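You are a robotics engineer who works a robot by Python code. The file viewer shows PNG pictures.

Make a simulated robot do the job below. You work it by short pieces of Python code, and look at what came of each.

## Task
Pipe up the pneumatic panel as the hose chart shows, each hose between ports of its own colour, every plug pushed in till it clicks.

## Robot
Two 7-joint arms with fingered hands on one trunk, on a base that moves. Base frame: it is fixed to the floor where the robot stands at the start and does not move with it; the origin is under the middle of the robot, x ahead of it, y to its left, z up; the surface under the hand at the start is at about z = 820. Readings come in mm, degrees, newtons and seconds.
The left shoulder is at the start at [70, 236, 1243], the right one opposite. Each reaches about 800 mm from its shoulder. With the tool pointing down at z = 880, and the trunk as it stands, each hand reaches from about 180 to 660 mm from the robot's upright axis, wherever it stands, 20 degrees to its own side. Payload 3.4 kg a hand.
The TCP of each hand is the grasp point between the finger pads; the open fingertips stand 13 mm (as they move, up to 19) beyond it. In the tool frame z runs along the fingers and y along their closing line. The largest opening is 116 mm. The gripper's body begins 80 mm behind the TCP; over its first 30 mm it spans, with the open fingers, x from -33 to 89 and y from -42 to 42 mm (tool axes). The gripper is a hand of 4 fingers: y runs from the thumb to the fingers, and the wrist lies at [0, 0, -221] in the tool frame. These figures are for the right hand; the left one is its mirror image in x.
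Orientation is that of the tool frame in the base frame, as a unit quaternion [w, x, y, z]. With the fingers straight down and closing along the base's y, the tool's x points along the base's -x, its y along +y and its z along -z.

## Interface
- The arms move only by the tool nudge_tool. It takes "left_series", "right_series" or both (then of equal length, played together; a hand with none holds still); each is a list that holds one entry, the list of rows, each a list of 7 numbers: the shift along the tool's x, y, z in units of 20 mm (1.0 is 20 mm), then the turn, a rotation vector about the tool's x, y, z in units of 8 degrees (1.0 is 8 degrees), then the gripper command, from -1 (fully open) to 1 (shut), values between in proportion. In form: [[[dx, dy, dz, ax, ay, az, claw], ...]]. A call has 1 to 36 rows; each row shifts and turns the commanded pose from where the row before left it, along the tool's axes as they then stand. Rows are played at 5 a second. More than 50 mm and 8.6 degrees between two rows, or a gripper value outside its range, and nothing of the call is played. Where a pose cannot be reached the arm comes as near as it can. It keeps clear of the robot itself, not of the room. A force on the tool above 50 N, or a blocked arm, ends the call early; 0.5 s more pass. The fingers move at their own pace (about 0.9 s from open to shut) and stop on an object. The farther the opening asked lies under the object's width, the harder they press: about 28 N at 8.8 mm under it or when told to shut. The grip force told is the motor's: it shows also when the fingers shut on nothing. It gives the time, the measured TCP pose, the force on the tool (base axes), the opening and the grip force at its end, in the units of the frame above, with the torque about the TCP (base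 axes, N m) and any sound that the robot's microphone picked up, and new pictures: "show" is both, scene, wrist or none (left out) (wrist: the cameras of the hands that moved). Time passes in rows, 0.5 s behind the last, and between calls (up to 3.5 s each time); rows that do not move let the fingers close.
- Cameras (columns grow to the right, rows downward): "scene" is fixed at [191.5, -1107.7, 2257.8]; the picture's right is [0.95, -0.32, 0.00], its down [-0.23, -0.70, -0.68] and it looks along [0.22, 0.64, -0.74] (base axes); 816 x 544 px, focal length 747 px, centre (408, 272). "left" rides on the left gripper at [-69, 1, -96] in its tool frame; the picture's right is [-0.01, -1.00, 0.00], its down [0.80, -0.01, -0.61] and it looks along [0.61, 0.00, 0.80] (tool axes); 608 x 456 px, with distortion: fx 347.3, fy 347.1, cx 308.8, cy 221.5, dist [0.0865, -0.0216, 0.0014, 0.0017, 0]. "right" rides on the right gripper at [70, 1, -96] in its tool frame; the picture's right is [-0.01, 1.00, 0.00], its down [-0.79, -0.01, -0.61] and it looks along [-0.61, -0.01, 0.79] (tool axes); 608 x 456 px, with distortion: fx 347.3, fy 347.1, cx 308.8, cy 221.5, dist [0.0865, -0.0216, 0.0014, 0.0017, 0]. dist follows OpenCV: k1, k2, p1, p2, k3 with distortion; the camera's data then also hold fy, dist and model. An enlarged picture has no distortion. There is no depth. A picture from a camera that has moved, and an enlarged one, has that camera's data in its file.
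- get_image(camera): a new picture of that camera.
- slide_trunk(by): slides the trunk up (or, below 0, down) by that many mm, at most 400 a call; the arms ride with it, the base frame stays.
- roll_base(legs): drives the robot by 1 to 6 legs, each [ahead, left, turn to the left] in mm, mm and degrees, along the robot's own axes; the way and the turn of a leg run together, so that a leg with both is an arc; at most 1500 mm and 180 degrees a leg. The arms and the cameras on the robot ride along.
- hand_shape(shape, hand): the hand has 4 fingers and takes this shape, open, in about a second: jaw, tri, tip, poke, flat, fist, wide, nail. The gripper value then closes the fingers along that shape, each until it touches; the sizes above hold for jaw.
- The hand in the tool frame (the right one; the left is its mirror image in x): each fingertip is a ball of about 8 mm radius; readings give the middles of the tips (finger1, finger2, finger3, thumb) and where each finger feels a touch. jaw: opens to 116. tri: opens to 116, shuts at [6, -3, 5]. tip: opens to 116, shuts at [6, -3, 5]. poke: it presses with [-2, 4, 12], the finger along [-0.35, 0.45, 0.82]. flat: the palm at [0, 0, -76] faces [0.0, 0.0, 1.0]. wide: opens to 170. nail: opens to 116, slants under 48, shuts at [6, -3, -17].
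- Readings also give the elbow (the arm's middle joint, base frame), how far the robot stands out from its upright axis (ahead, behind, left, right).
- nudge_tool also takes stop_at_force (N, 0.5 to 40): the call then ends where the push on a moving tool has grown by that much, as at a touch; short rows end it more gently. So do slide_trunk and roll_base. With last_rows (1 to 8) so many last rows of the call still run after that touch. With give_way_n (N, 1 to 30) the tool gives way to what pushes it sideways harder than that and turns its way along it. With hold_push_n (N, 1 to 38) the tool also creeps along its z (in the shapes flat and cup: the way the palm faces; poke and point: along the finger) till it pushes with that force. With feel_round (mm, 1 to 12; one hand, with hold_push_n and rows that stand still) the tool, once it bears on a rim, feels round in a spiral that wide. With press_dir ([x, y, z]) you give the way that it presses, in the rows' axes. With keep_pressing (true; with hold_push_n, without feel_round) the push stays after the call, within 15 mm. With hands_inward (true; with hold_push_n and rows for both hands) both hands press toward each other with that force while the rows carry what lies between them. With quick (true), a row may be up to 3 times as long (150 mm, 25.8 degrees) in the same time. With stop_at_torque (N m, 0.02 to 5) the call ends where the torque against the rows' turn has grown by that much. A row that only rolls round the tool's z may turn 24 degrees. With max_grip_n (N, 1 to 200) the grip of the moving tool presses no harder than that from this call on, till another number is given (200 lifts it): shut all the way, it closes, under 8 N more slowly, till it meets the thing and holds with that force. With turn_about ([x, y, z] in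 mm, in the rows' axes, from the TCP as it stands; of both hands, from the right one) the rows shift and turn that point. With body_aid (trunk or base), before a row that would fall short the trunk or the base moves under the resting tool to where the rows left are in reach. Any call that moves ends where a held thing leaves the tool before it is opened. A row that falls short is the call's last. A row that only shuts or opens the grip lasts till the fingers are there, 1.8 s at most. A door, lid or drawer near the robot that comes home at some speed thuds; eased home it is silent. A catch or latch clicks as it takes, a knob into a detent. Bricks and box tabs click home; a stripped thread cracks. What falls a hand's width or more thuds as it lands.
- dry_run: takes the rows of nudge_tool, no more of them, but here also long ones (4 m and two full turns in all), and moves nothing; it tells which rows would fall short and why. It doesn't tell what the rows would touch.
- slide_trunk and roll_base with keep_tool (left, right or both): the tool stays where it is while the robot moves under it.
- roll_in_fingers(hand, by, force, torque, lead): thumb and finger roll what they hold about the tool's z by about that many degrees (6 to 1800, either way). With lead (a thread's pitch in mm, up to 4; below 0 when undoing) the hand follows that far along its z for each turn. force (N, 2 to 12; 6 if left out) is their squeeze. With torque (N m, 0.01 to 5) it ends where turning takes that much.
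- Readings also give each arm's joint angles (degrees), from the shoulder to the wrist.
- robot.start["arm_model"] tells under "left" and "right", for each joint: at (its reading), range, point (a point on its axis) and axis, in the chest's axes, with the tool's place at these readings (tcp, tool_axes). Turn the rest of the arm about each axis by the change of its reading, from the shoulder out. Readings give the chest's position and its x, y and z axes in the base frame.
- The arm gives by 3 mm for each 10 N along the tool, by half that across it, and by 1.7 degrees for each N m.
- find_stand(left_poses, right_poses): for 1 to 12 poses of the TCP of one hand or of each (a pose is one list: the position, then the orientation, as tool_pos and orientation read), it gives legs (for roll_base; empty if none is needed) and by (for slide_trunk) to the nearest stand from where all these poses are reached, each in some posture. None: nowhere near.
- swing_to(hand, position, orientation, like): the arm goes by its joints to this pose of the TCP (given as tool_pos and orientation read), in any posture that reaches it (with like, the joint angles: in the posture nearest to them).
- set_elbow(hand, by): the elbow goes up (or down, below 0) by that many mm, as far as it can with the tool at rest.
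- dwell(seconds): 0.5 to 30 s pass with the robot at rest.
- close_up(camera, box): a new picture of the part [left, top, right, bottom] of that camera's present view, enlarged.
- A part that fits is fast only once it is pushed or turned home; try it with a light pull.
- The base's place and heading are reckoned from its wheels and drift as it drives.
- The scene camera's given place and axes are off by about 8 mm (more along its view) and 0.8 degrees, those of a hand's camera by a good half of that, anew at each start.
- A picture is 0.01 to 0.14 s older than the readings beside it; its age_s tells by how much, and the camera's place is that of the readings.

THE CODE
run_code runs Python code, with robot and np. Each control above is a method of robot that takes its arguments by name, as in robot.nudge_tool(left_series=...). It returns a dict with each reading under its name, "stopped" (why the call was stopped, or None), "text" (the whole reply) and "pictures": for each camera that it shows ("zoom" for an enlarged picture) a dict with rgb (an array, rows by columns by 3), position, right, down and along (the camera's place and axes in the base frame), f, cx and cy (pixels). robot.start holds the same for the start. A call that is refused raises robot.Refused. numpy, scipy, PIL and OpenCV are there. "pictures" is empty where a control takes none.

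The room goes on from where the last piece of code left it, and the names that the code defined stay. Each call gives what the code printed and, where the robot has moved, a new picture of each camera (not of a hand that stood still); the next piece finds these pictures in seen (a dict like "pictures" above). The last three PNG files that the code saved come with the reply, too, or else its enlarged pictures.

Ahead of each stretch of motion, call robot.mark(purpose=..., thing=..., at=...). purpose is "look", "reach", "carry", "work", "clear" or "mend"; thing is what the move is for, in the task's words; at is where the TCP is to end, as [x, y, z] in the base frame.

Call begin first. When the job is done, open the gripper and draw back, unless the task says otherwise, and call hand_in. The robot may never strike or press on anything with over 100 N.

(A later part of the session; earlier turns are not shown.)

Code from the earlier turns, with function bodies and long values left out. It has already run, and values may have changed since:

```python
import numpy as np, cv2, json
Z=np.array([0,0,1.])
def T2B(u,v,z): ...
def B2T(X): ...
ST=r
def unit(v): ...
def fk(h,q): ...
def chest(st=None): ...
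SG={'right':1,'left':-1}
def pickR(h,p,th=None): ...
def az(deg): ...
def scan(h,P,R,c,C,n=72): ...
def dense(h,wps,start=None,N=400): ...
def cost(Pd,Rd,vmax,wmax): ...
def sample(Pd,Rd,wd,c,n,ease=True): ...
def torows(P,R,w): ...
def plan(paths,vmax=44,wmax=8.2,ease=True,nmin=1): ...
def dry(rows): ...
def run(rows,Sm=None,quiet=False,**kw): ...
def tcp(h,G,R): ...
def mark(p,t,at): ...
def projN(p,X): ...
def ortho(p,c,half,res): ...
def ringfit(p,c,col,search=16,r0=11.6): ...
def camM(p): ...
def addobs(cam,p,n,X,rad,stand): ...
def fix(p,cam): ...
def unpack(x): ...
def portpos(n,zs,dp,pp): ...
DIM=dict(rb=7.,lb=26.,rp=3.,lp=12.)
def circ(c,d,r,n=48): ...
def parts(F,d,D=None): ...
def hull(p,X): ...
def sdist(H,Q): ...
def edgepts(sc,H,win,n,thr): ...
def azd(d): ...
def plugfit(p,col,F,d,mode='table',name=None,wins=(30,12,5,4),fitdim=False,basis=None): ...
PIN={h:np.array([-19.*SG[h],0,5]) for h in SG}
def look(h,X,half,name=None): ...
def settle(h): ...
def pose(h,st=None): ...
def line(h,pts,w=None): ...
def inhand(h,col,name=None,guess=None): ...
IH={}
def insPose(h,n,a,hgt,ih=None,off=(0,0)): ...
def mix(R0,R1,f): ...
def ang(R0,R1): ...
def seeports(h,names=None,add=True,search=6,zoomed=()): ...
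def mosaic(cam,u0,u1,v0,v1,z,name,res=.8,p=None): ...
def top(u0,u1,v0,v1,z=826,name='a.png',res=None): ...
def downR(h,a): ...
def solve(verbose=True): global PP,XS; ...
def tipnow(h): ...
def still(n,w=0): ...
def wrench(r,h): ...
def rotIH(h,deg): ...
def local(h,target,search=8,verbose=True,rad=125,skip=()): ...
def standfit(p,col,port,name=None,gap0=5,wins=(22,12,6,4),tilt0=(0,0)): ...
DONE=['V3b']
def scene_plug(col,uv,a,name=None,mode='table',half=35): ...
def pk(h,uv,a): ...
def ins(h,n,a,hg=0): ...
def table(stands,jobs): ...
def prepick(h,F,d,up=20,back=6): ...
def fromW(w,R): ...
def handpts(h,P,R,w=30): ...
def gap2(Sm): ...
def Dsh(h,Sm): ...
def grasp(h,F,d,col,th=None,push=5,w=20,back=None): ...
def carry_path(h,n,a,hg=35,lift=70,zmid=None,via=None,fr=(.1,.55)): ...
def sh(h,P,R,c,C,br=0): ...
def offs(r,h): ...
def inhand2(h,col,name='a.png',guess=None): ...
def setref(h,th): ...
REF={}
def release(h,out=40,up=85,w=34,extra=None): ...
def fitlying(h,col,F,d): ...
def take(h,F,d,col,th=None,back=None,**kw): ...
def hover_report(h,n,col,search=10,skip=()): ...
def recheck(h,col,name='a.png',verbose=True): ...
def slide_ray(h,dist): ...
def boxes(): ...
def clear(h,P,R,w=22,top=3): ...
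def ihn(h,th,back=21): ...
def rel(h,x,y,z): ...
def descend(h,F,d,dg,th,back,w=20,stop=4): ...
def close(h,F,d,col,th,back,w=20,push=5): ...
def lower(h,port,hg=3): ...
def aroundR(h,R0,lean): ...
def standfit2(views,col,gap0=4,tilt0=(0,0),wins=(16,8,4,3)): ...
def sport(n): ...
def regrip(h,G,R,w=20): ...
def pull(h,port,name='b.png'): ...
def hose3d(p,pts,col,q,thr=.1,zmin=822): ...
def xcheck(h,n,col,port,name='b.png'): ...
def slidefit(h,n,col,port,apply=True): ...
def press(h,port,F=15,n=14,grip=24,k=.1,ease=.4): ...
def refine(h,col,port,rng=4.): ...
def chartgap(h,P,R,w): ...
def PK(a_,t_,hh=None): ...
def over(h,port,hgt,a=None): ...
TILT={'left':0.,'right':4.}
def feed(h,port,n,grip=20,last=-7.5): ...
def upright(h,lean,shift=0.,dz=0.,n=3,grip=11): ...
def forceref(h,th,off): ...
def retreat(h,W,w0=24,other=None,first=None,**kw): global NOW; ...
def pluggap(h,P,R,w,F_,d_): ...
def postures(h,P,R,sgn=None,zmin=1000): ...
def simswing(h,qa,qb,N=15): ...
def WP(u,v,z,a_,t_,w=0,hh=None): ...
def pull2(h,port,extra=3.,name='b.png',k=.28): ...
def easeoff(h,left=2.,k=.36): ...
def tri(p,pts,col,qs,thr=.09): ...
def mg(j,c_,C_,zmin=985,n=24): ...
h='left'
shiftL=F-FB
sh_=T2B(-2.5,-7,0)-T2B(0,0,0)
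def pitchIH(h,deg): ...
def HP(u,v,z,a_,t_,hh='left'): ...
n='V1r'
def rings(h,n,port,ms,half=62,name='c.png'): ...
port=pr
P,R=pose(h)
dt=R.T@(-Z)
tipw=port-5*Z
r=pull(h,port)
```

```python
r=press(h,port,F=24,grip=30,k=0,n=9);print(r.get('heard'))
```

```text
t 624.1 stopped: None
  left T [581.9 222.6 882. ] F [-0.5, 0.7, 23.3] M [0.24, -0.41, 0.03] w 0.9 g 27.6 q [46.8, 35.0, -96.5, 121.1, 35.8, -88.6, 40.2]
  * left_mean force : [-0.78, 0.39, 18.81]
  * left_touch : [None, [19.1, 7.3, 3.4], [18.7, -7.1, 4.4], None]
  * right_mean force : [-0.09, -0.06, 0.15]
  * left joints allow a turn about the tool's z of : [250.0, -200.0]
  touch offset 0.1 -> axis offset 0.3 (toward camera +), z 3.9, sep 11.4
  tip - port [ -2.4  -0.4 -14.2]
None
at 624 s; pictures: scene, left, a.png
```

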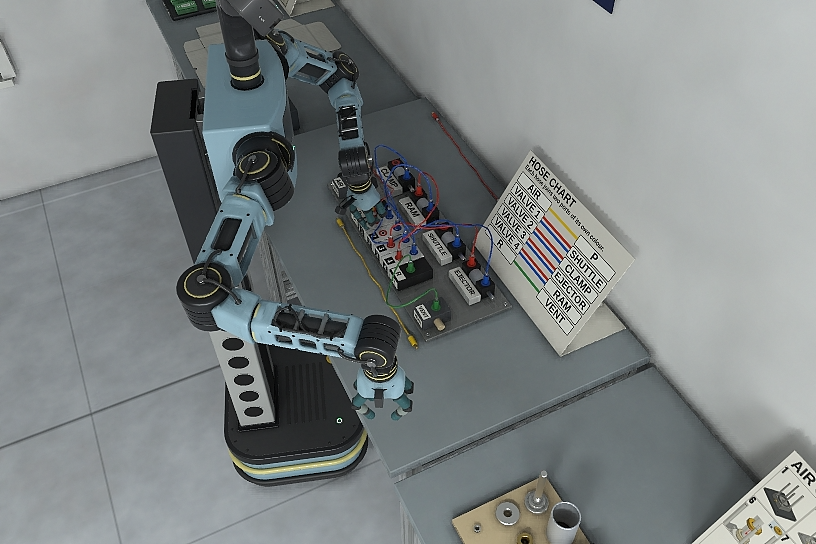

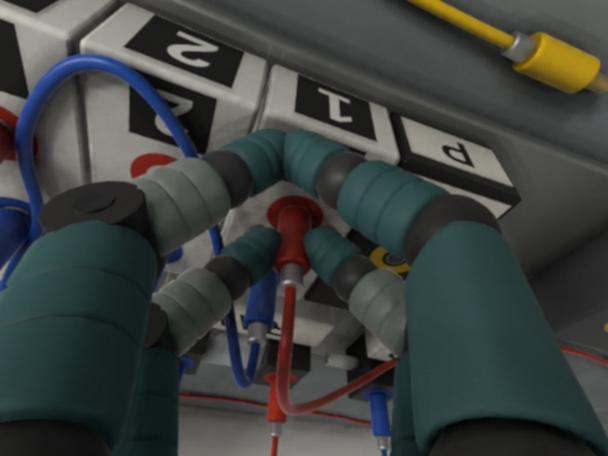

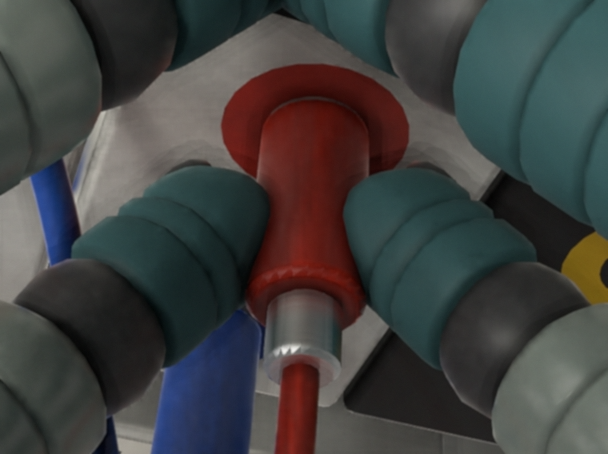

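```python
r=easeoff(h,left=2.);DONE.append('V1r');c,C=chest()
Fq=T2B(720,598,825);dq=az(80)
Rp=PK(68,66);T0=tcp(h,Fq-19*dq+2*Z,Rp)
o,D=scan(h,T0,Rp,c,C,48);print(D)
for x in o:print('   ',round(x[0]),np.round(x[1]),B2T(x[2]).round())
dtS=np.array([-np.cos(np.radians(64)),0,np.sin(np.radians(64))]);ihS=(PIN[h]+19*dtS,dtS)
for a_ in(-10,15):
    Ps,Rs=insPose(h,'SHr',a_,0,ihS);o,D=scan(h,Ps,Rs,c,C,24);print('SHr',a_,D,chartgap(h,Ps-12*Z,Rs,20),clear(h,Ps-12*Z,Rs,20,3))
    for x in o:print('   ',round(x[0]),np.round(x[1]),B2T(x[2]).round())
```

```text
eased [-2.6, -0.2, 6.4]
447.89215819590765
    16 [ -10.   35.  -31.   90.  -31.  -99. -146.] [ 451.  574. 1092.]
    15 [-10.  35. -31.  90. 149.  99.  34.] [ 451.  574. 1092.]
    14 [  -6.   40.  -38.   90.  -25. -101. -142.] [ 470.  584. 1103.]
    9 [ -6.  40. -38.  90. 155. 101.  38.] [ 470.  584. 1103.]
    12 [  -1.   44.  -47.   90.  -18. -103. -137.] [ 490.  591. 1114.]
    2 [ -1.  44. -47.  90. 162. 103.  43.] [ 490.  591. 1114.]
    11 [   5.   48.  -56.   90.  -11. -104. -132.] [ 511.  595. 1125.]
    10 [  13.   50.  -67.   90.   -4. -105. -127.] [ 532.  596. 1137.]
    10 [  21.   52.  -78.   90.    2. -105. -121.] [ 552.  594. 1149.]
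    10 [  30.   53.  -91.   90.    9. -105. -116.] [ 573.  589. 1161.]
    11 [  39.   52. -103.   90.   16. -104. -111.] [ 592.  581. 1173.]
    0 [  39.   52. -103.   90. -164.  104.   69.] [ 592.  581. 1173.]
    13 [  47.   50. -114.   90.   23. -102. -106.] [ 610.  570. 1184.]
    7 [  47.   50. -114.   90. -157.  102.   74.] [ 610.  570. 1184.]
    15 [  55.   47. -125.   90.   29. -100. -102.] [ 626.  556. 1195.]
    13 [  55.   47. -125.   90. -151.  100.   78.] [ 626.  556. 1195.]
    13 [  61.   44. -134.   90.   35.  -97.  -97.] [ 641.  540. 1205.]
    13 [  61.   44. -134.   90. -145.   97.   83.] [ 641.  540. 1205.]
    4 [  66.   40. -143.   90.   41.  -94.  -93.] [ 654.  521. 1214.]
    4 [  66.   40. -143.   90. -139.   94.   87.] [ 654.  521. 1214.]
    5 [-13. -18.  24.  90.  96.  57.   8.] [ 365.  369. 1061.]
    0 [ -15.  -13.   19.   90.  -79.  -62. -172.] [ 362.  393. 1057.]
    10 [-15. -13.  19.  90. 101.  62.   8.] [ 362.  393. 1057.]
    2 [ -17.   -8.   13.   90.  -74.  -67. -170.] [ 362.  417. 1055.]
    15 [-17.  -8.  13.  90. 106.  67.  10.] [ 362.  417. 1055.]
    4 [ -18.   -2.    8.   90.  -69.  -72. -168.] [ 365.  441. 1055.]
    21 [-18.  -2.   8.  90. 111.  72.  12.] [ 365.  441. 1055.]
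    6 [ -18.    3.    3.   90.  -64.  -77. -166.] [ 370.  464. 1056.]
    26 [-18.   3.   3.  90. 116.  77.  14.] [ 370.  464. 1056.]
    8 [ -18.    9.   -2.   90.  -59.  -81. -164.] [ 378.  487. 1058.]
    32 [-18.   9.  -2.  90. 121.  81.  16.] [ 378.  487. 1058.]
    11 [ -18.   14.   -7.   90.  -54.  -85. -161.] [ 389.  508. 1062.]
    30 [-18.  14.  -7.  90. 126.  85.  19.] [ 389.  508. 1062.]
    14 [ -17.   20.  -12.   90.  -48.  -89. -158.] [ 401.  528. 1068.]
    26 [-17.  20. -12.  90. 132.  89.  22.] [ 401.  528. 1068.]
    18 [ -15.   25.  -18.   90.  -43.  -93. -154.] [ 416.  545. 1075.]
    22 [-15.  25. -18.  90. 137.  93.  26.] [ 416.  545. 1075.]
    19 [ -13.   31.  -24.   90.  -37.  -96. -151.] [ 433.  561. 1083.]
    19 [-13.  31. -24.  90. 143.  96.  29.] [ 433.  561. 1083.]
SHr -10 596.7315729562927 (np.float64(52.5), 27, np.float64(-7.3), 52) [(3, 'chart', 0), (5, 'SH', 27), (8, 'SHbarrel', 27)]
SHr 15 569.6861548173019 (np.float64(57.5), 27, np.float64(15.7), 33) [(5, 'SH', 18), (14, 'SHbarrel', 27), (15, 'plugRAMb', 6)]
    23 [ 55.   2. -51.  33.  63. -92. 145.] [ 638.  342. 1181.]
    23 [  55.    2.  -51.   33. -117.   92.  -35.] [ 638.  342. 1181.]
    25 [ 58.   4. -65.  33.  77. -89. 147.] [ 646.  347. 1191.]
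    26 [  58.    4.  -65.   33. -103.   89.  -33.] [ 646.  347. 1191.]
    25 [ 63.   5. -80.  33.  92. -85. 147.] [ 654.  349. 1203.]
    28 [ 63.   5. -80.  33. -88.  85. -33.] [ 654.  349. 1203.]
    26 [ 67.   6. -95.  33. 106. -81. 146.] [ 659.  348. 1216.]
    29 [ 67.   6. -95.  33. -74.  81. -34.] [ 659.  348. 1216.]
    27 [  72.    5. -109.   33.  121.  -77.  145.] [ 663.  343. 1229.]
    28 [  72.    5. -109.   33.  -59.   77.  -35.] [ 663.  343. 1229.]
    23 [  76.    3. -124.   33.  136.  -74.  142.] [ 665.  336. 1241.]
    23 [  76.    3. -124.   33.  -44.   74.  -38.] [ 665.  336. 1241.]
    9 [  79.   -0. -138.   33.  152.  -71.  139.] [ 664.  326. 1251.]
    9 [  79.   -0. -138.   33.  -28.   71.  -41.] [ 664.  326. 1251.]
    1 [ 52. -22.  36.  33. -27. -99. 124.] [ 599.  276. 1181.]
    1 [ 52. -22.  36.  33. 153.  99. -56.] [ 599.  276. 1181.]
    5 [  49.  -18.   21.   33.  -12. -101.  128.] [ 602.  288. 1173.]
    9 [  48.  -14.    6.   33.    3. -101.  132.] [ 606.  300. 1168.]
    13 [  48.  -10.   -8.   33.   19. -100.  136.] [ 613.  312. 1166.]
    3 [  48.  -10.   -8.   33. -161.  100.  -44.] [ 613.  312. 1166.]
    17 [ 49.  -5. -22.  33.  34. -98. 140.] [ 621.  324. 1168.]
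    17 [  49.   -5.  -22.   33. -146.   98.  -40.] [ 621.  324. 1168.]
    19 [ 52.  -2. -36.  33.  48. -96. 143.] [ 629.  334. 1173.]
    19 [  52.   -2.  -36.   33. -132.   96.  -37.] [ 629.  334. 1173.]
at 625 s; pictures: scene
```

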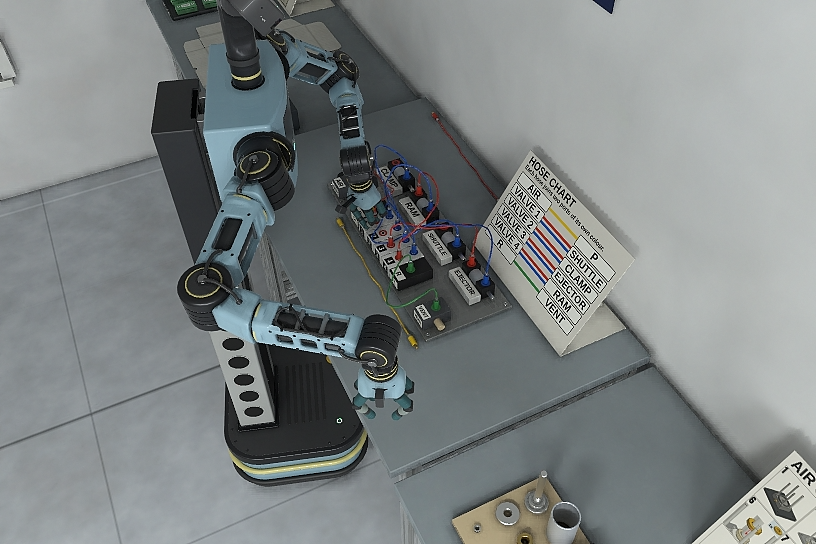

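```python
def longdry(h,W,start=None,nseg=35):
    Pd,Rd,wd=dense(h,W,start);cc=cost(Pd,Rd,44,8.2);Sm_=sample(Pd,Rd,wd,cc,nseg,False);rows={h:torows(*Sm_)}
    r=robot.dry_run(**{h+'_series':[rows[h]]});txt=[l for l in r['text'].split('\n') if 'fingertips' not in l];print(' | '.join(txt));return {h:Sm_}
P,R=pose(h);a=unit(R[:,0]*SG[h]*[1,1,0])
first=[(P+3*a+10*Z,R,22),(P+14*a+55*Z,R,24)]
Rp=PK(68,67);Pp=tcp(h,Fq-19*dq-6*az(68)+45*Z,Rp)
Wr=[WP(580,330,948,-155,15,24),WP(600,440,975,-130,32,24),WP(670,530,1010,-80,42,24),WP(725,565,1000,-15,55,24),WP(718,570,945,38,62,24),(Pp,Rp,23)]
Ps,Rs=insPose(h,'SHr',18,120,ihS)
Wc=[(tcp(h,Fq-19*dq+2*Z,Rp),Rp,0),WP(725,565,900,62,64),WP(770,520,1020,40,50),WP(800,400,1130,20,25),WP(780,250,1140,15,-8),(Ps,Rs,0)]
S_=longdry(h,first+Wr);print(Dsh(h,S_))
S_=longdry(h,first+Wr+Wc);print(Dsh(h,S_));print([int(np.linalg.norm(p+r@PIN[h]-PP['V1r']-36*Z)) for p,r in zip(*S_[h][:2])])
```

```text
left hand would fall short: row 31 (row 31: joint 5 at its end (1 is at the shoulder); short by 7.0 mm and 5.0 degrees; another posture of the arm reaches the last pose; with body_aid the robot looks for a place from which the rows are in reach)
[336, 310, 293, 273, 261, 259, 260, 272, 289, 304, 313, 323, 333, 342, 349, 353, 351, 348, 343, 337, 330, 321, 311, 300, 289, 276, 267, 263, 264, 270, 281, 296, 318, 346, 378, 413]
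left hand would fall short: row 20, 29, 30, 31, 32, 33, 34, 35 (row 20: joint 5 at its end (1 is at the shoulder); short by 8.0 mm and 6.0 degrees; another posture of the arm reaches the last pose; with body_aid the robot looks for a place from which the rows are in reach)
[336, 299, 270, 261, 262, 286, 307, 322, 338, 349, 352, 347, 339, 327, 313, 296, 276, 264, 264, 276, 299, 335, 385, 443, 396, 332, 285, 263, 272, 301, 342, 388, 435, 471, 498, 528]
[23, 36, 59, 111, 159, 202, 235, 264, 290, 311, 326, 338, 348, 357, 364, 368, 368, 367, 365, 362, 360, 359, 359, 371, 360, 351, 352, 353, 354, 350, 329, 309, 297, 275, 243, 218]
at 625 s; pictures: scene
```

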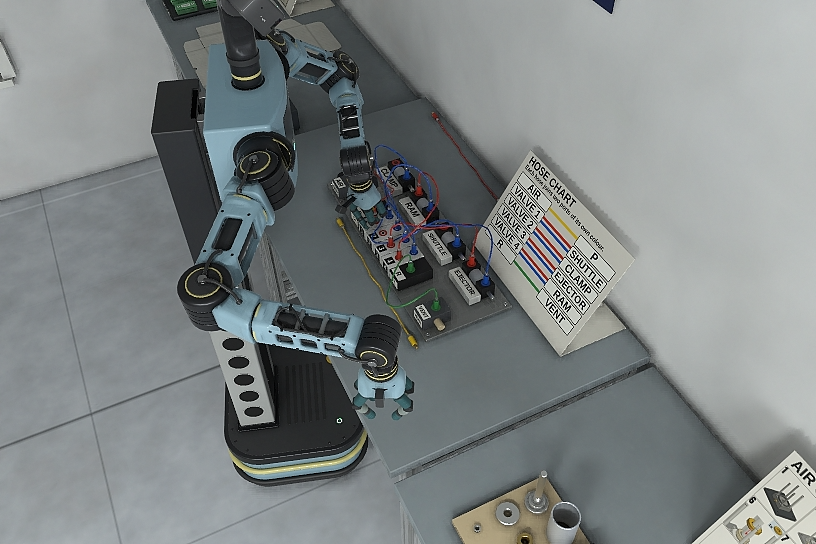

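```python
def jpath(h,qs,N=8,w=24):
    out=[]
    for qa,qb in zip(qs[:-1],qs[1:]):
        for f in np.linspace(0,1,N+1)[1:]:
            p_,r_,pts,_=fk(h,np.array(qa,float)*(1-f)+np.array(qb,float)*f);out.append((c+C@p_,C@r_,w))
    return out
def best(h,P,R,like):
    o,D=scan(h,P,R,c,C,72);return min(o,key=lambda x:np.abs(x[1]-like).sum())[1]
def show(h,W):
    for p_,r_,_ in W:
        g=p_+r_@PIN[h];z_=r_[:,2];x_=r_[:,0]*SG[h]
        print('  ',B2T(g).round(),'wrist',B2T(p_-221*z_).round(),'V1r %d'%np.linalg.norm(g-PP['V1r']-36*Z),'zaz %d pitch %d'%(azd(z_),np.degrees(np.arcsin(-z_[2]))),'xaz %d'%azd(x_),clear(h,p_,r_,24,1)[0][:2])
A=WP(660,515,985,-95,38)
qA=best(h,A[0],A[1],np.array([-30,40,20,109,90,-88,0]));qP=best(h,Pp,Rp,np.array([-18,9,-2,90,121,81,16]));print(qA.round(),qP.round())
show(h,jpath(h,[qA,qP]))
B_=WP(722,570,885,66,66);qB=best(h,B_[0],B_[1],qP)
E=WP(790,290,1130,12,-5);qE=best(h,E[0],E[1],np.array([70,30,-70,90,95,-95,150]));print(qB.round(),qE.round())
show(h,jpath(h,[qB,qE],10))
```

```text
[-43.  39.  44. 115.  92. -94.   4.] [-21.   7.  -1. 101. 119.  84.   9.]
   [731. 477. 981.] wrist [ 666.  627. 1139.] V1r 288 zaz -68 pitch 39 xaz -90 (107, 'CL')
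   [796. 466. 990.] wrist [ 662.  610. 1104.] V1r 316 zaz -48 pitch 25 xaz -85 (108, 'CL')
   [845. 481. 998.] wrist [ 658.  585. 1072.] V1r 362 zaz -30 pitch 14 xaz -76 (115, 'CL')
   [872. 515. 994.] wrist [ 654.  555. 1042.] V1r 402 zaz -11 pitch 7 xaz -58 (123, 'CL')
   [871. 553. 974.] wrist [ 651.  520. 1018.] V1r 425 zaz 8 pitch 6 xaz 1 (117, 'AIR')
   [841. 582. 940.] wrist [647. 480. 998.] V1r 426 zaz 28 pitch 9 xaz 51 (84, 'AIR')
   [787. 591. 901.] wrist [644. 435. 984.] V1r 404 zaz 47 pitch 16 xaz 64 (63, 'CLlabel')
   [714. 574. 870.] wrist [639. 388. 976.] V1r 362 zaz 67 pitch 22 xaz 67 (33, 'AIR')
[-22.   9.  -1. 105. 122.  85.   6.] [  79.   50.  -70.   96.   89. -103.  166.]
   [859. 469. 951.] wrist [ 681.  352. 1028.] V1r 354 zaz 36 pitch 15 xaz 99 (54, 'plugCLb')
   [ 937.  347. 1044.] wrist [ 713.  320. 1066.] V1r 382 zaz 10 pitch 2 xaz 98 (74, 'wall')
   [ 951.  224. 1135.] wrist [ 737.  295. 1104.] V1r 419 zaz -14 pitch -10 xaz 82 (54, 'wall')
   [ 914.  122. 1195.] wrist [ 756.  276. 1142.] V1r 441 zaz -40 pitch -15 xaz 59 (73, 'wall')
   [ 854.   55. 1214.] wrist [ 771.  263. 1179.] V1r 437 zaz -64 pitch -11 xaz 32 (118, 'wall')
   [ 800.   32. 1196.] wrist [ 785.  257. 1214.] V1r 405 zaz -82 pitch 2 xaz 6 (135, 'wall')
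   [ 768.   52. 1159.] wrist [ 797.  258. 1249.] V1r 353 zaz -93 pitch 21 xaz -11 (128, 'chart')
   [ 762.  109. 1125.] wrist [ 808.  265. 1283.] V1r 300 zaz -99 pitch 43 xaz -15 (134, 'wall')
   [ 775.  192. 1113.] wrist [ 819.  278. 1318.] V1r 274 zaz -105 pitch 66 xaz -6 (119, 'wall')
   [ 790.  290. 1130.] wrist [ 828.  298. 1353.] V1r 300 zaz -167 pitch 85 xaz 11 (109, 'wall')
at 625 s; pictures: none, as the robot has not moved
```

```python
W=[WP(580,330,950,-155,15,24),WP(600,440,975,-130,32,24),WP(660,520,975,-95,40,24)]
rows,Sm=retreat(h,W,w0=21,first=first,vmax=44,wmax=8.2);print(Dsh(h,Sm))
if dry(rows):
    mark('reach','loose plug of the red hose from valve 1',Pp)
    r=run(rows,Sm)
    Fs,ds=scene_plug('r',(718,586),80,'a.png',half=30)
    qS=look('scene',T2B(660,400,880),150,'b.png')
```

```text
left D 257 373 clear [(31, 'plugV1r'), (47, 'plugV1r')]
gap 534
[336, 321, 298, 279, 262, 259, 257, 267, 286, 306, 321, 338, 355, 367, 373]
15 rows; every row is in reach
t 630.9 stopped: None
  left T [659.7 511.5 988.5] F [-0.6, -0.2, 0.0] M [0.01, -0.01, -0.02] w 25.1 g 0.2 q [49.9, 110.6, -93.5, 111.6, 142.2, -50.2, -22.9]
  * left joints allow a turn about the tool's z of : [160.0, -210.0]
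  err left [ 1.2  1.6 -3.7] 0.4
  scene plug [718.  596.2 826.5] az 77.7 dz 0.00 (91, 12)
at 631 s; pictures: scene, left, a.png, b.png
```

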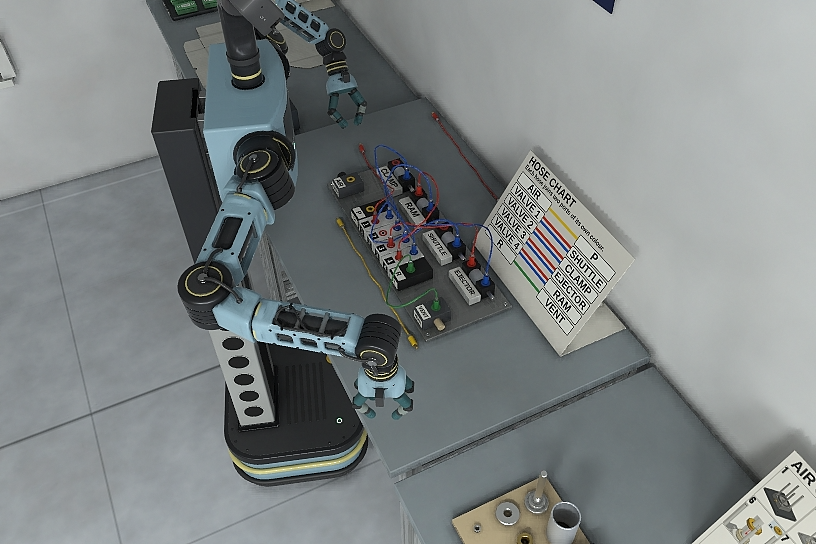

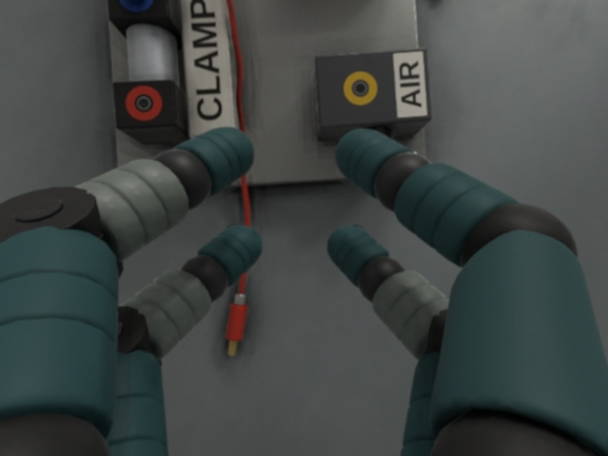

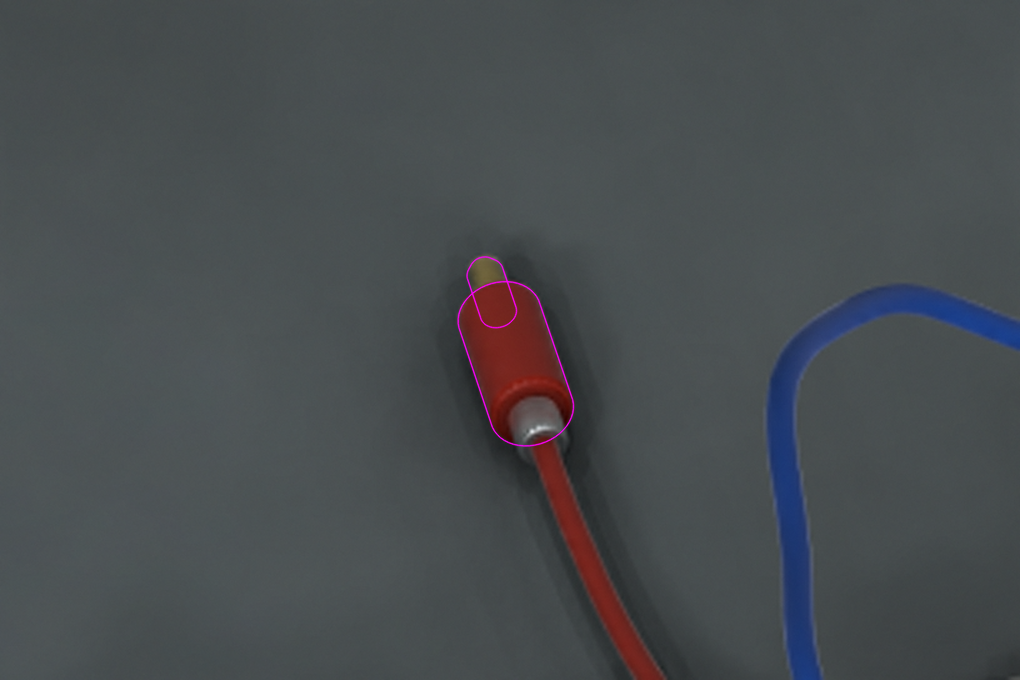

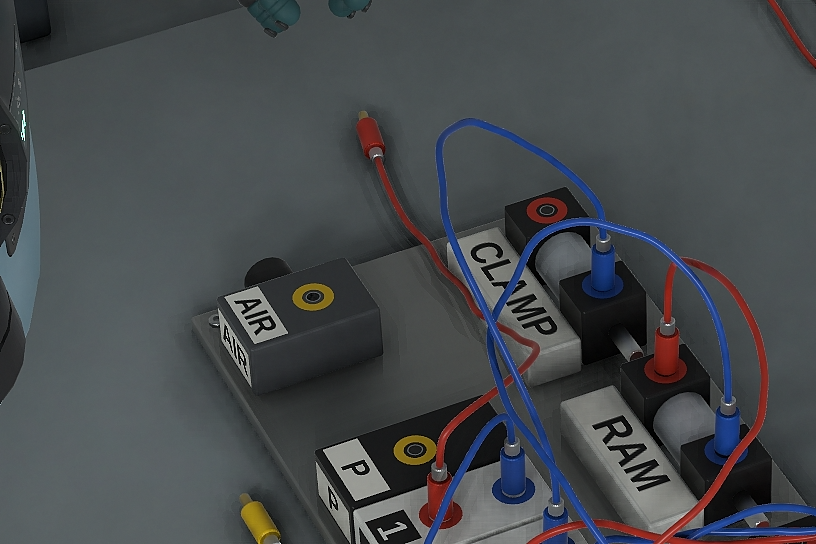

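```python
F,d=fitlying(h,'r',Fs+shiftL,ds);F[2]=825.5;d=unit(d*[1,1,0])
c,C=chest();q0=np.array(ST['left_joint angles'])
for t_ in(69,68,67):print(t_,[(a_,clear(h,tcp(h,F-19*d+2*Z,PK(a_,t_))-T2B(-2,-5,0)+T2B(0,0,0),PK(a_,t_),20,1)[0][:2]) for a_ in(63,66,69,72)])
Rp=PK(68,67.5);Pp=tcp(h,F-19*d-6*az(68)+50*Z,Rp)
for like in([-21,7,-1,101,119,84,9],[-17,25,-18,100,137,93,26]):
    qP=best(h,Pp,Rp,np.array(like));print(qP.round());show(h,jpath(h,[q0,qP],10))
    print([B2T(c+C@fk(h,q0*(1-f)+qP*f)[2][3]).round().tolist() for f in np.linspace(0,1,6)])
```

```text
table [717.8 591.9 824.9] 77.2 (99, 34)
  free5 [717.3 591.3 827.4] 77.6 pitch 2.0 (104, 43)
  free  [717.2 591.2 827.7] 77.3 (103, 39)
69 [(63, (-2, 'AIR')), (66, (0, 'AIR')), (69, (3, 'AIR')), (72, (5, 'CLlabel'))]
68 [(63, (0, 'AIR')), (66, (2, 'AIR')), (69, (5, 'AIR')), (72, (7, 'CLlabel'))]
67 [(63, (3, 'AIR')), (66, (5, 'AIR')), (69, (8, 'AIR')), (72, (9, 'CLlabel'))]
[-22.   8.  -3. 102. 119.  86.  10.]
   [722. 469. 955.] wrist [ 703.  599. 1140.] V1r 271 zaz -83 pitch 50 xaz -101 (84, 'CL')
   [776. 401. 949.] wrist [ 721.  541. 1118.] V1r 247 zaz -71 pitch 44 xaz -105 (44, 'plugCLb')
   [819. 333. 957.] wrist [ 727.  485. 1098.] V1r 246 zaz -61 pitch 34 xaz -106 (40, 'plugCLb')
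   [855. 283. 978.] wrist [ 724.  436. 1082.] V1r 270 zaz -51 pitch 23 xaz -105 (61, 'plugRAMr')
   [ 887.  263. 1001.] wrist [ 716.  396. 1069.] V1r 304 zaz -39 pitch 13 xaz -99 (95, 'plugRAMr')
   [ 911.  281. 1012.] wrist [ 707.  368. 1059.] V1r 332 zaz -24 pitch 7 xaz -84 (94, 'wall')
   [ 918.  334. 1003.] wrist [ 696.  353. 1046.] V1r 348 zaz -5 pitch 6 xaz -25 (81, 'plugCLb')
   [894. 412. 969.] wrist [ 684.  352. 1030.] V1r 350 zaz 16 pitch 10 xaz 40 (56, 'plugCLb')
   [825. 496. 921.] wrist [ 665.  361. 1007.] V1r 347 zaz 40 pitch 17 xaz 59 (50, 'plugCLb')
   [711. 567. 876.] wrist [635. 380. 980.] V1r 354 zaz 68 pitch 22 xaz 67 (34, 'AIR')
[[454.0, 700.0, 1369.0], [529.0, 684.0, 1307.0], [554.0, 648.0, 1221.0], [526.0, 601.0, 1136.0], [455.0, 548.0, 1079.0], [363.0, 489.0, 1063.0]]
[-18.  28. -18. 102. 136. 101.  21.]
   [722. 486. 954.] wrist [ 696.  612. 1141.] V1r 286 zaz -80 pitch 50 xaz -95 (89, 'CL')
   [777. 440. 944.] wrist [ 711.  567. 1120.] V1r 276 zaz -65 pitch 46 xaz -94 (62, 'CL')
   [824. 396. 943.] wrist [ 717.  523. 1098.] V1r 279 zaz -53 pitch 38 xaz -90 (43, 'plugCLb')
   [861. 363. 949.] wrist [ 716.  482. 1077.] V1r 295 zaz -41 pitch 29 xaz -83 (45, 'plugCLb')
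   [888. 351. 956.] wrist [ 708.  445. 1059.] V1r 315 zaz -29 pitch 22 xaz -72 (68, 'plugCLb')
   [902. 364. 958.] wrist [ 698.  415. 1043.] V1r 333 zaz -15 pitch 17 xaz -50 (69, 'plugCLb')
   [897. 402. 948.] wrist [ 685.  393. 1028.] V1r 345 zaz 1 pitch 15 xaz -13 (55, 'plugCLb')
   [867. 456. 927.] wrist [ 671.  380. 1013.] V1r 349 zaz 21 pitch 17 xaz 26 (48, 'plugCLb')
   [805. 515. 900.] wrist [655. 376. 998.] V1r 349 zaz 43 pitch 20 xaz 52 (43, 'CL')
   [711. 567. 876.] wrist [635. 380. 980.] V1r 354 zaz 68 pitch 22 xaz 67 (34, 'AIR')
[[454.0, 700.0, 1369.0], [518.0, 689.0, 1322.0], [546.0, 665.0, 1253.0], [535.0, 634.0, 1179.0], [486.0, 599.0, 1117.0], [412.0, 560.0, 1083.0]]
at 631 s; pictures: a.png
```

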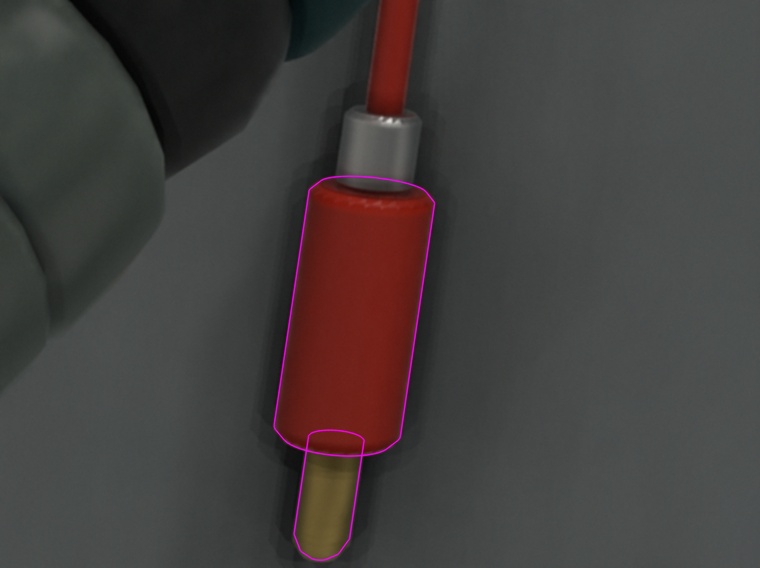

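```python
M=WP(735,610,925,30,62)
o,D=scan(h,M[0],M[1],c,C,36);o=[x for x in o if x[1][5]>0 and x[1][4]>0 and x[0]>8];print(D)
for x in o:
    Wj=jpath(h,[q0,x[1]],10);X=np.vstack([handpts(h,p_,r_,24)[0] for p_,r_,_ in Wj]);rad=np.tile(handpts(h,M[0],M[1],24)[1],10);XT=np.array([B2T(y) for y in X])
    A_=np.array([T2B(*y) for y in[(650,290,1065),(663,321,1045),(700,350,1020),(740,358,960),(755,358,910)]])
    print(round(x[0]),x[1].round(),B2T(x[2]).round(),'arch',int((np.linalg.norm(X[:,None]-A_[None],axis=2)-rad[:,None]).min()),'low',int((XT[:,2]-rad).min()),'umax',int((XT[:,0]+rad).max()))
```

```text
324.82928570841176
9 [-57.  46.   9. 123. 144.  60.  14.] [ 351.  664. 1199.] arch -4 low 914 umax 831
9 [-39.  -6.  28. 123. 155.  32. -46.] [ 273.  463. 1096.] arch 16 low 917 umax 898
15 [-43.   2.  24. 123. 149.  35. -33.] [ 271.  503. 1107.] arch -3 low 917 umax 885
19 [-46.  10.  20. 123. 145.  40. -21.] [ 275.  542. 1121.] arch 1 low 917 umax 872
17 [-49.  19.  17. 123. 143.  45. -11.] [ 285.  579. 1138.] arch -5 low 917 umax 860
14 [-52.  28.  14. 123. 143.  50.  -2.] [ 302.  612. 1157.] arch -7 low 917 umax 848
11 [-55.  37.  11. 123. 143.  55.   6.] [ 324.  641. 1177.] arch -2 low 917 umax 837
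at 631 s; pictures: none, as the robot has not moved
```

```python
def dq_(rows):
    r=robot.dry_run(**{k+'_series':[v] for k,v in rows.items()});t=[l for l in r['text'].split('\n') if 'fingertips' not in l];return ' | '.join(t)[:150]
Rp=PK(69,66.5);Tg=tcp(h,F-19*d+2*Z,Rp);Pp=Tg+42*Z-5*az(69)
OK=[]
for (u_,v_,z_) in[(760,590,950),(800,590,930),(740,620,920)]:
  for t1,t2 in[(40,48),(48,55),(55,60),(62,66),(70,70)]:
    W=[WP((660+u_)/2+10,(520+v_)/2+10,(975+z_)/2,-50,t1,24),WP(u_,v_,z_,-5,t2,24),WP((u_+712)/2,(v_+572)/2+5,(z_+872)/2,35,(t2+67)/2,24),(Pp,Rp,23)]
    rows,Sm=plan({h:W+[(Tg,Rp,20)]},vmax=44,wmax=8.2);t=dq_(rows);print((u_,v_,z_,t1,t2),min(Dsh(h,Sm)),len(rows[h]),t[:110])
    if 'every row' in t:OK.append(((u_,v_,z_,t1,t2),W))
```

```text
(760, 590, 950, 40, 48) 312 23 left hand would fall short: row 17 (row 17: joint 3, 5 at its end (1 is at the shoulder); short by 10.0 mm and
(760, 590, 950, 48, 55) 317 23 left hand would fall short: row 17 (row 17: joint 5 at its end (1 is at the shoulder); short by 4.0 mm and 3.0
(760, 590, 950, 55, 60) 323 23 every row is in reach
(760, 590, 950, 62, 66) 331 23 left hand would fall short: row 12, 13, 14, 15, 16, 17, 18, 19, 20, 21, 22, 23 (row 12: joint 2, 3 at its end 
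(760, 590, 950, 70, 70) 338 24 left hand would fall short: row 12, 13, 14, 15, 16, 17, 18, 19, 20, 21, 22, 23, 24 (row 12: joint 2, 3, 5 at i
(800, 590, 930, 40, 48) 341 23 left hand would fall short: row 16, 17, 18, 19 (row 16: joint 5 at its end (1 is at the shoulder); short by 13
(800, 590, 930, 48, 55) 346 23 left hand would fall short: row 17 (row 17: joint 5 at its end (1 is at the shoulder); short by 11.0 mm and 7.
(800, 590, 930, 55, 60) 351 23 left hand would fall short: row 11, 12, 13, 14, 15, 16, 17, 18, 19, 20, 21, 22, 23 (row 11: joint 2, 3 at its 
(800, 590, 930, 62, 66) 357 23 left hand would fall short: row 11, 12, 13, 14, 15, 16, 17, 18, 19, 20, 21, 22, 23 (row 11: joint 2, 3 at its 
(800, 590, 930, 70, 70) 363 24 left hand would fall short: row 11, 12, 13, 14, 15, 16, 17, 18, 19, 20, 21, 22, 23, 24 (row 11: joint 2, 3 at 
(740, 620, 920, 40, 48) 332 23 left hand would fall short: row 17 (row 17: joint 5 at its end (1 is at the shoulder); short by 4.0 mm and 5.0
(740, 620, 920, 48, 55) 338 23 every row is in reach
(740, 620, 920, 55, 60) 344 23 left hand would fall short: row 12, 13, 14, 15, 16, 17, 18, 19, 20, 21, 22, 23 (row 12: joint 2, 3 at its end 
(740, 620, 920, 62, 66) 351 23 left hand would fall short: row 12, 13, 14, 15, 16, 17, 18, 19, 20, 21, 22, 23 (row 12: joint 2, 3 at its end 
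(740, 620, 920, 70, 70) 357 24 left hand would fall short: row 11, 12, 13, 14, 15, 16, 17, 18, 19, 20, 21, 22, 23, 24 (row 11: joint 2, 3, 5
at 631 s; pictures: scene
```

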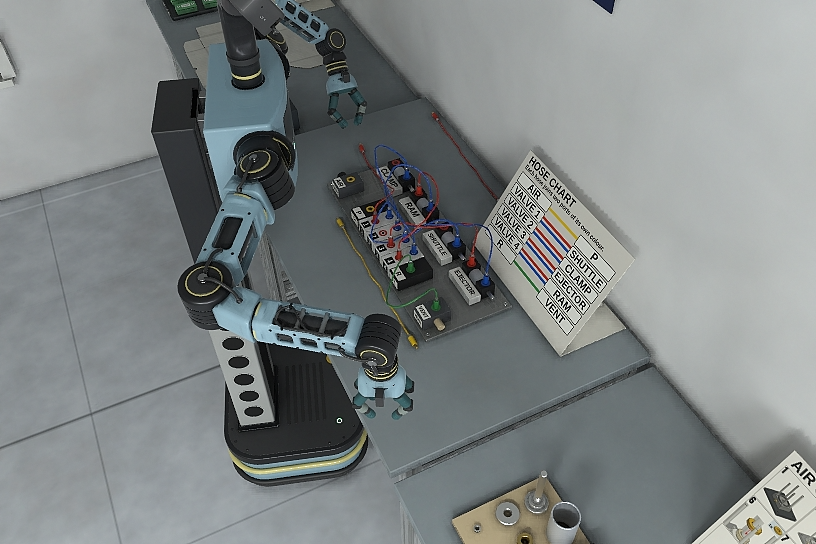

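```python
done_=False
for key,W in OK[::-1]:
    rows,Sm=plan({h:W},vmax=40,wmax=7.8)
    if dry(rows):
        print([clear(h,p-sh_,r,24,1)[0][:2] for p,r in zip(*Sm[h][:2])])
        r=run(rows,Sm);print(B2T(np.array(ST['left_elbow'])));F,d=fitlying(h,'r',F,d);qS=look('scene',T2B(660,420,900),150,'b.png');break
```

```text
23 rows; left hand would fall short: row 18 (row 18: joint 5 at its end (1 is at the shoulder); short by 3.0 mm and 3.0 degrees; another posture of the arm reaches the last pose; with body_aid the robot looks for a place from which the rows are in reach)
23 rows; left hand would fall short: row 18 (row 18: joint 5 at its end (1 is at the shoulder); short by 3.0 mm and 2.0 degrees; another posture of the arm reaches the last pose; with body_aid the robot looks for a place from which the rows are in reach)
at 631 s; pictures: scene
```

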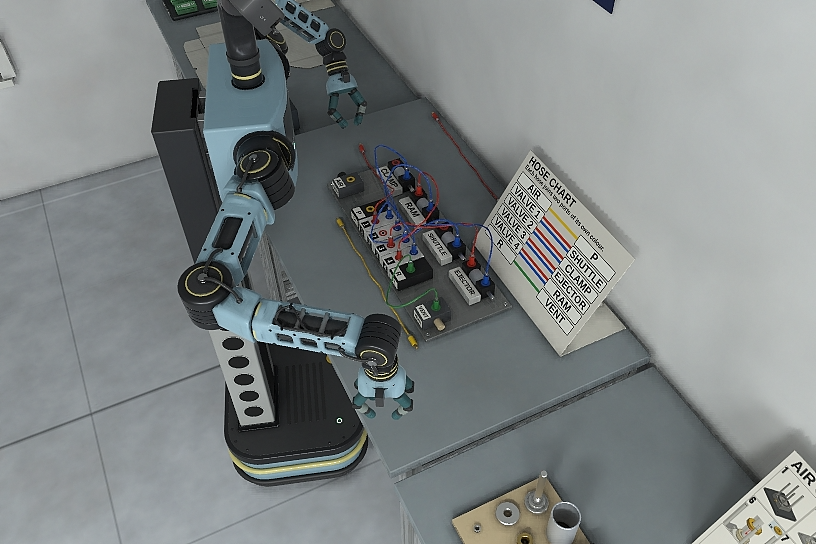

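```python
for (u_,v_,z_,t1,t2,t3) in[(740,620,920,48,56,67),(760,590,950,54,60,68),(740,620,920,48,58,70),(750,600,935,50,58,70)]:
    W=[WP((660+u_)/2+10,(520+v_)/2+10,(975+z_)/2,-50,t1,24),WP(u_,v_,z_,-5,t2,24),WP((u_+712)/2,(v_+572)/2+5,(z_+880)/2,35,t3,24),(Pp,Rp,23)]
    rows,Sm=plan({h:W},vmax=44,wmax=8.2)
    if dry(rows):
        cl=[clear(h,p-sh_,r,24,1)[0][:2] for p,r in zip(*Sm[h][:2])];print(cl)
        if min(x[0] for x in cl)>30:
            r=run(rows,Sm);print(B2T(np.array(ST['left_elbow'])));F,d=fitlying(h,'r',F,d);qS=look('scene',T2B(660,420,900),150,'b.png');break
```

```text
22 rows; every row is in reach
[(124, 'airknob'), (126, 'airknob'), (130, 'airknob'), (135, 'airknob'), (140, 'airknob'), (142, 'plate'), (143, 'plate'), (143, 'plate'), (145, 'plate'), (147, 'plate'), (147, 'plate'), (143, 'plate'), (136, 'plate'), (128, 'plate'), (120, 'plate'), (111, 'plate'), (104, 'plate'), (87, 'airknob'), (71, 'airknob'), (58, 'AIR'), (42, 'AIR'), (36, 'AIR'), (35, 'AIR')]
t 636.9 stopped: None
  left T [712.5 572.2 888.7] F [0.0, 0.7, -0.9] M [-0.02, 0.0, -0.01] w 24.3 g 0.1 q [-2.9, 48.2, -44.5, 102.2, 163.6, 111.5, 40.5]
  * left joints allow a turn about the tool's z of : [210.0, -160.0]
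  err left [-2.1  2.9  0.3] 0.7
[ 491.   610.2 1125.7]
  table [714.4 592.4 825.5] 77.4 (98, 37)
  free5 [714.3 592.  826.3] 77.4 pitch 1.3 (102, 38)
  free  [714.3 591.9 826.5] 77.3 (102, 37)
at 637 s; pictures: scene, left, a.png, b.png
```

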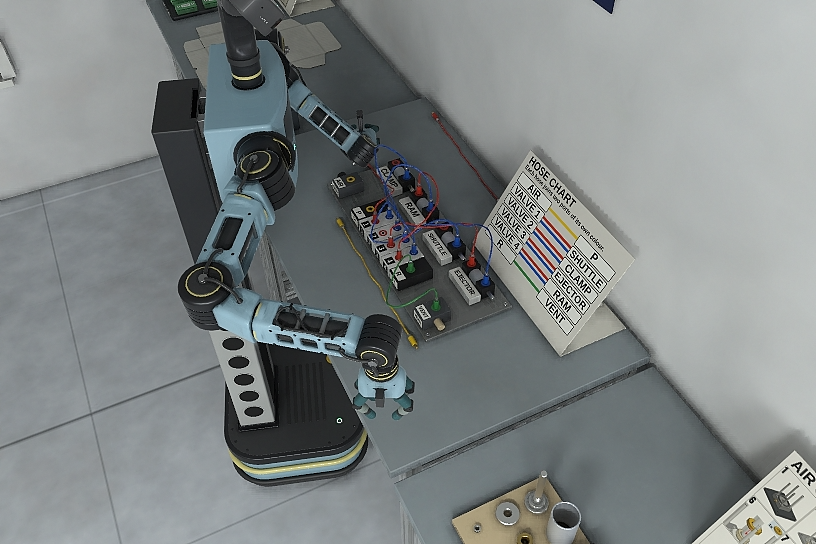

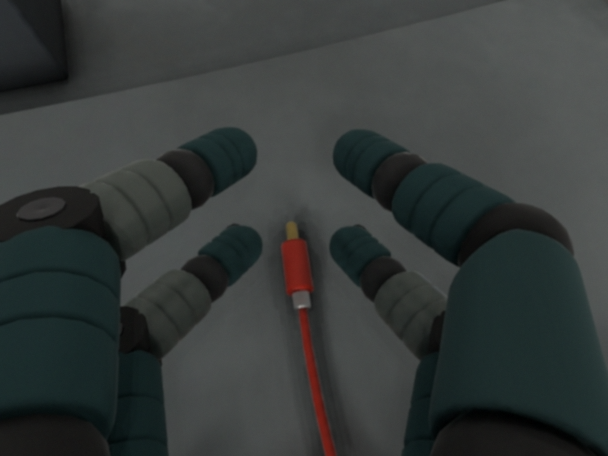

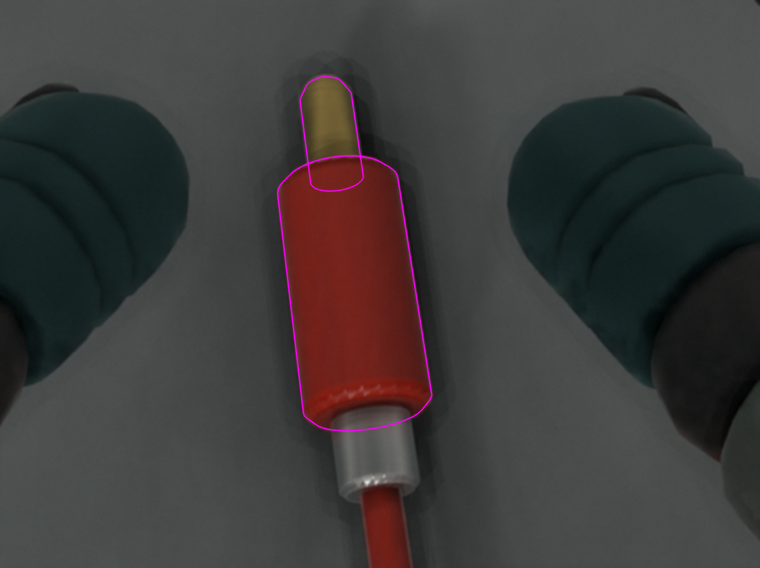

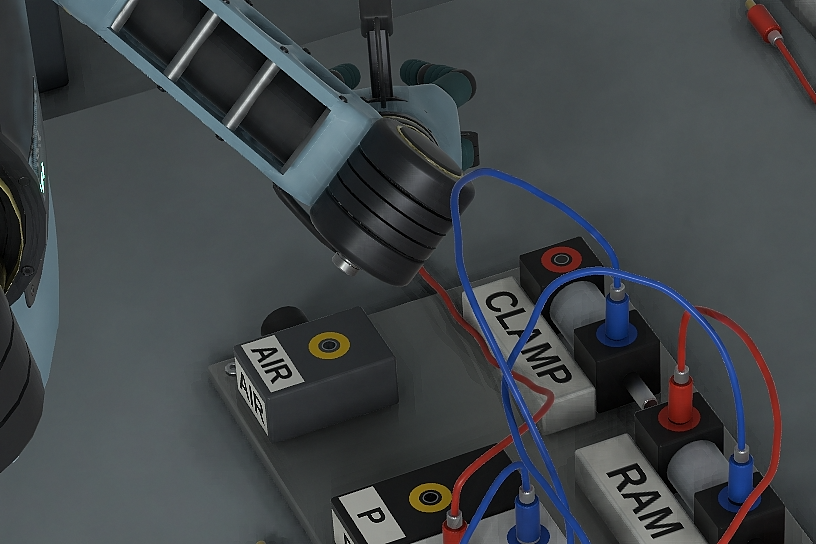

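```python
th=np.radians(66.5);dg=az(70);F[2]=825.7;d=unit(d*[1,1,0]);Rp=pickR(h,dg,th);G=F-19.5*d+2.5*Z;T0=tcp(h,G,Rp);P0,R0=pose(h)
print(clear(h,T0-T2B(-3.5,-4.3,0)+T2B(0,0,0),Rp,20,3))
rows,Sm=line(h,[(P0*.65+.35*T0,mix(R0,Rp,.5),23),(T0+15*Z-2*dg,Rp,22),(T0+8*Z-dg,Rp,21),(T0+3*Z,Rp,20),(T0,Rp,20)])
if dry(rows):
    mark('reach','loose plug of the red hose from valve 1',T0)
    r=run(rows,stop_at_force=4)
    P,R=pose(h);print('pinch err',B2T(P+R@PIN[h]-G),B2T(np.array(ST['left_elbow'])))
    F2,d2=fitlying(h,'r',F,d);qS=look('scene',T2B(630,400,890),70,'b.png')
```

```text
[(9, 'AIR', 50), (11, 'CLlabel', 43), (20, 'plate', 48)]
5 rows; every row is in reach
t 639.1 stopped: None
  left T [712.7 574.2 848. ] F [-0.6, -0.5, -0.3] M [0.02, 0.0, 0.0] w 19.7 g 0.1 q [-6.8, 37.1, -36.4, 90.4, 152.9, 104.1, 37.6]
  * left joints allow a turn about the tool's z of : [210.0, -160.0]
pinch err [ 0.1  1.  -0.9] [ 468.1  575.6 1094.6]
  table [714.4 592.6 825.7] 77.1 (63, 34)
  free5 [715.2 595.5 821.4] 77.9 pitch 2.7 (77, 35)
  free  [715.1 595.1 821.9] 77.9 (76, 33)
at 639 s; pictures: scene, left, a.png, b.png
```

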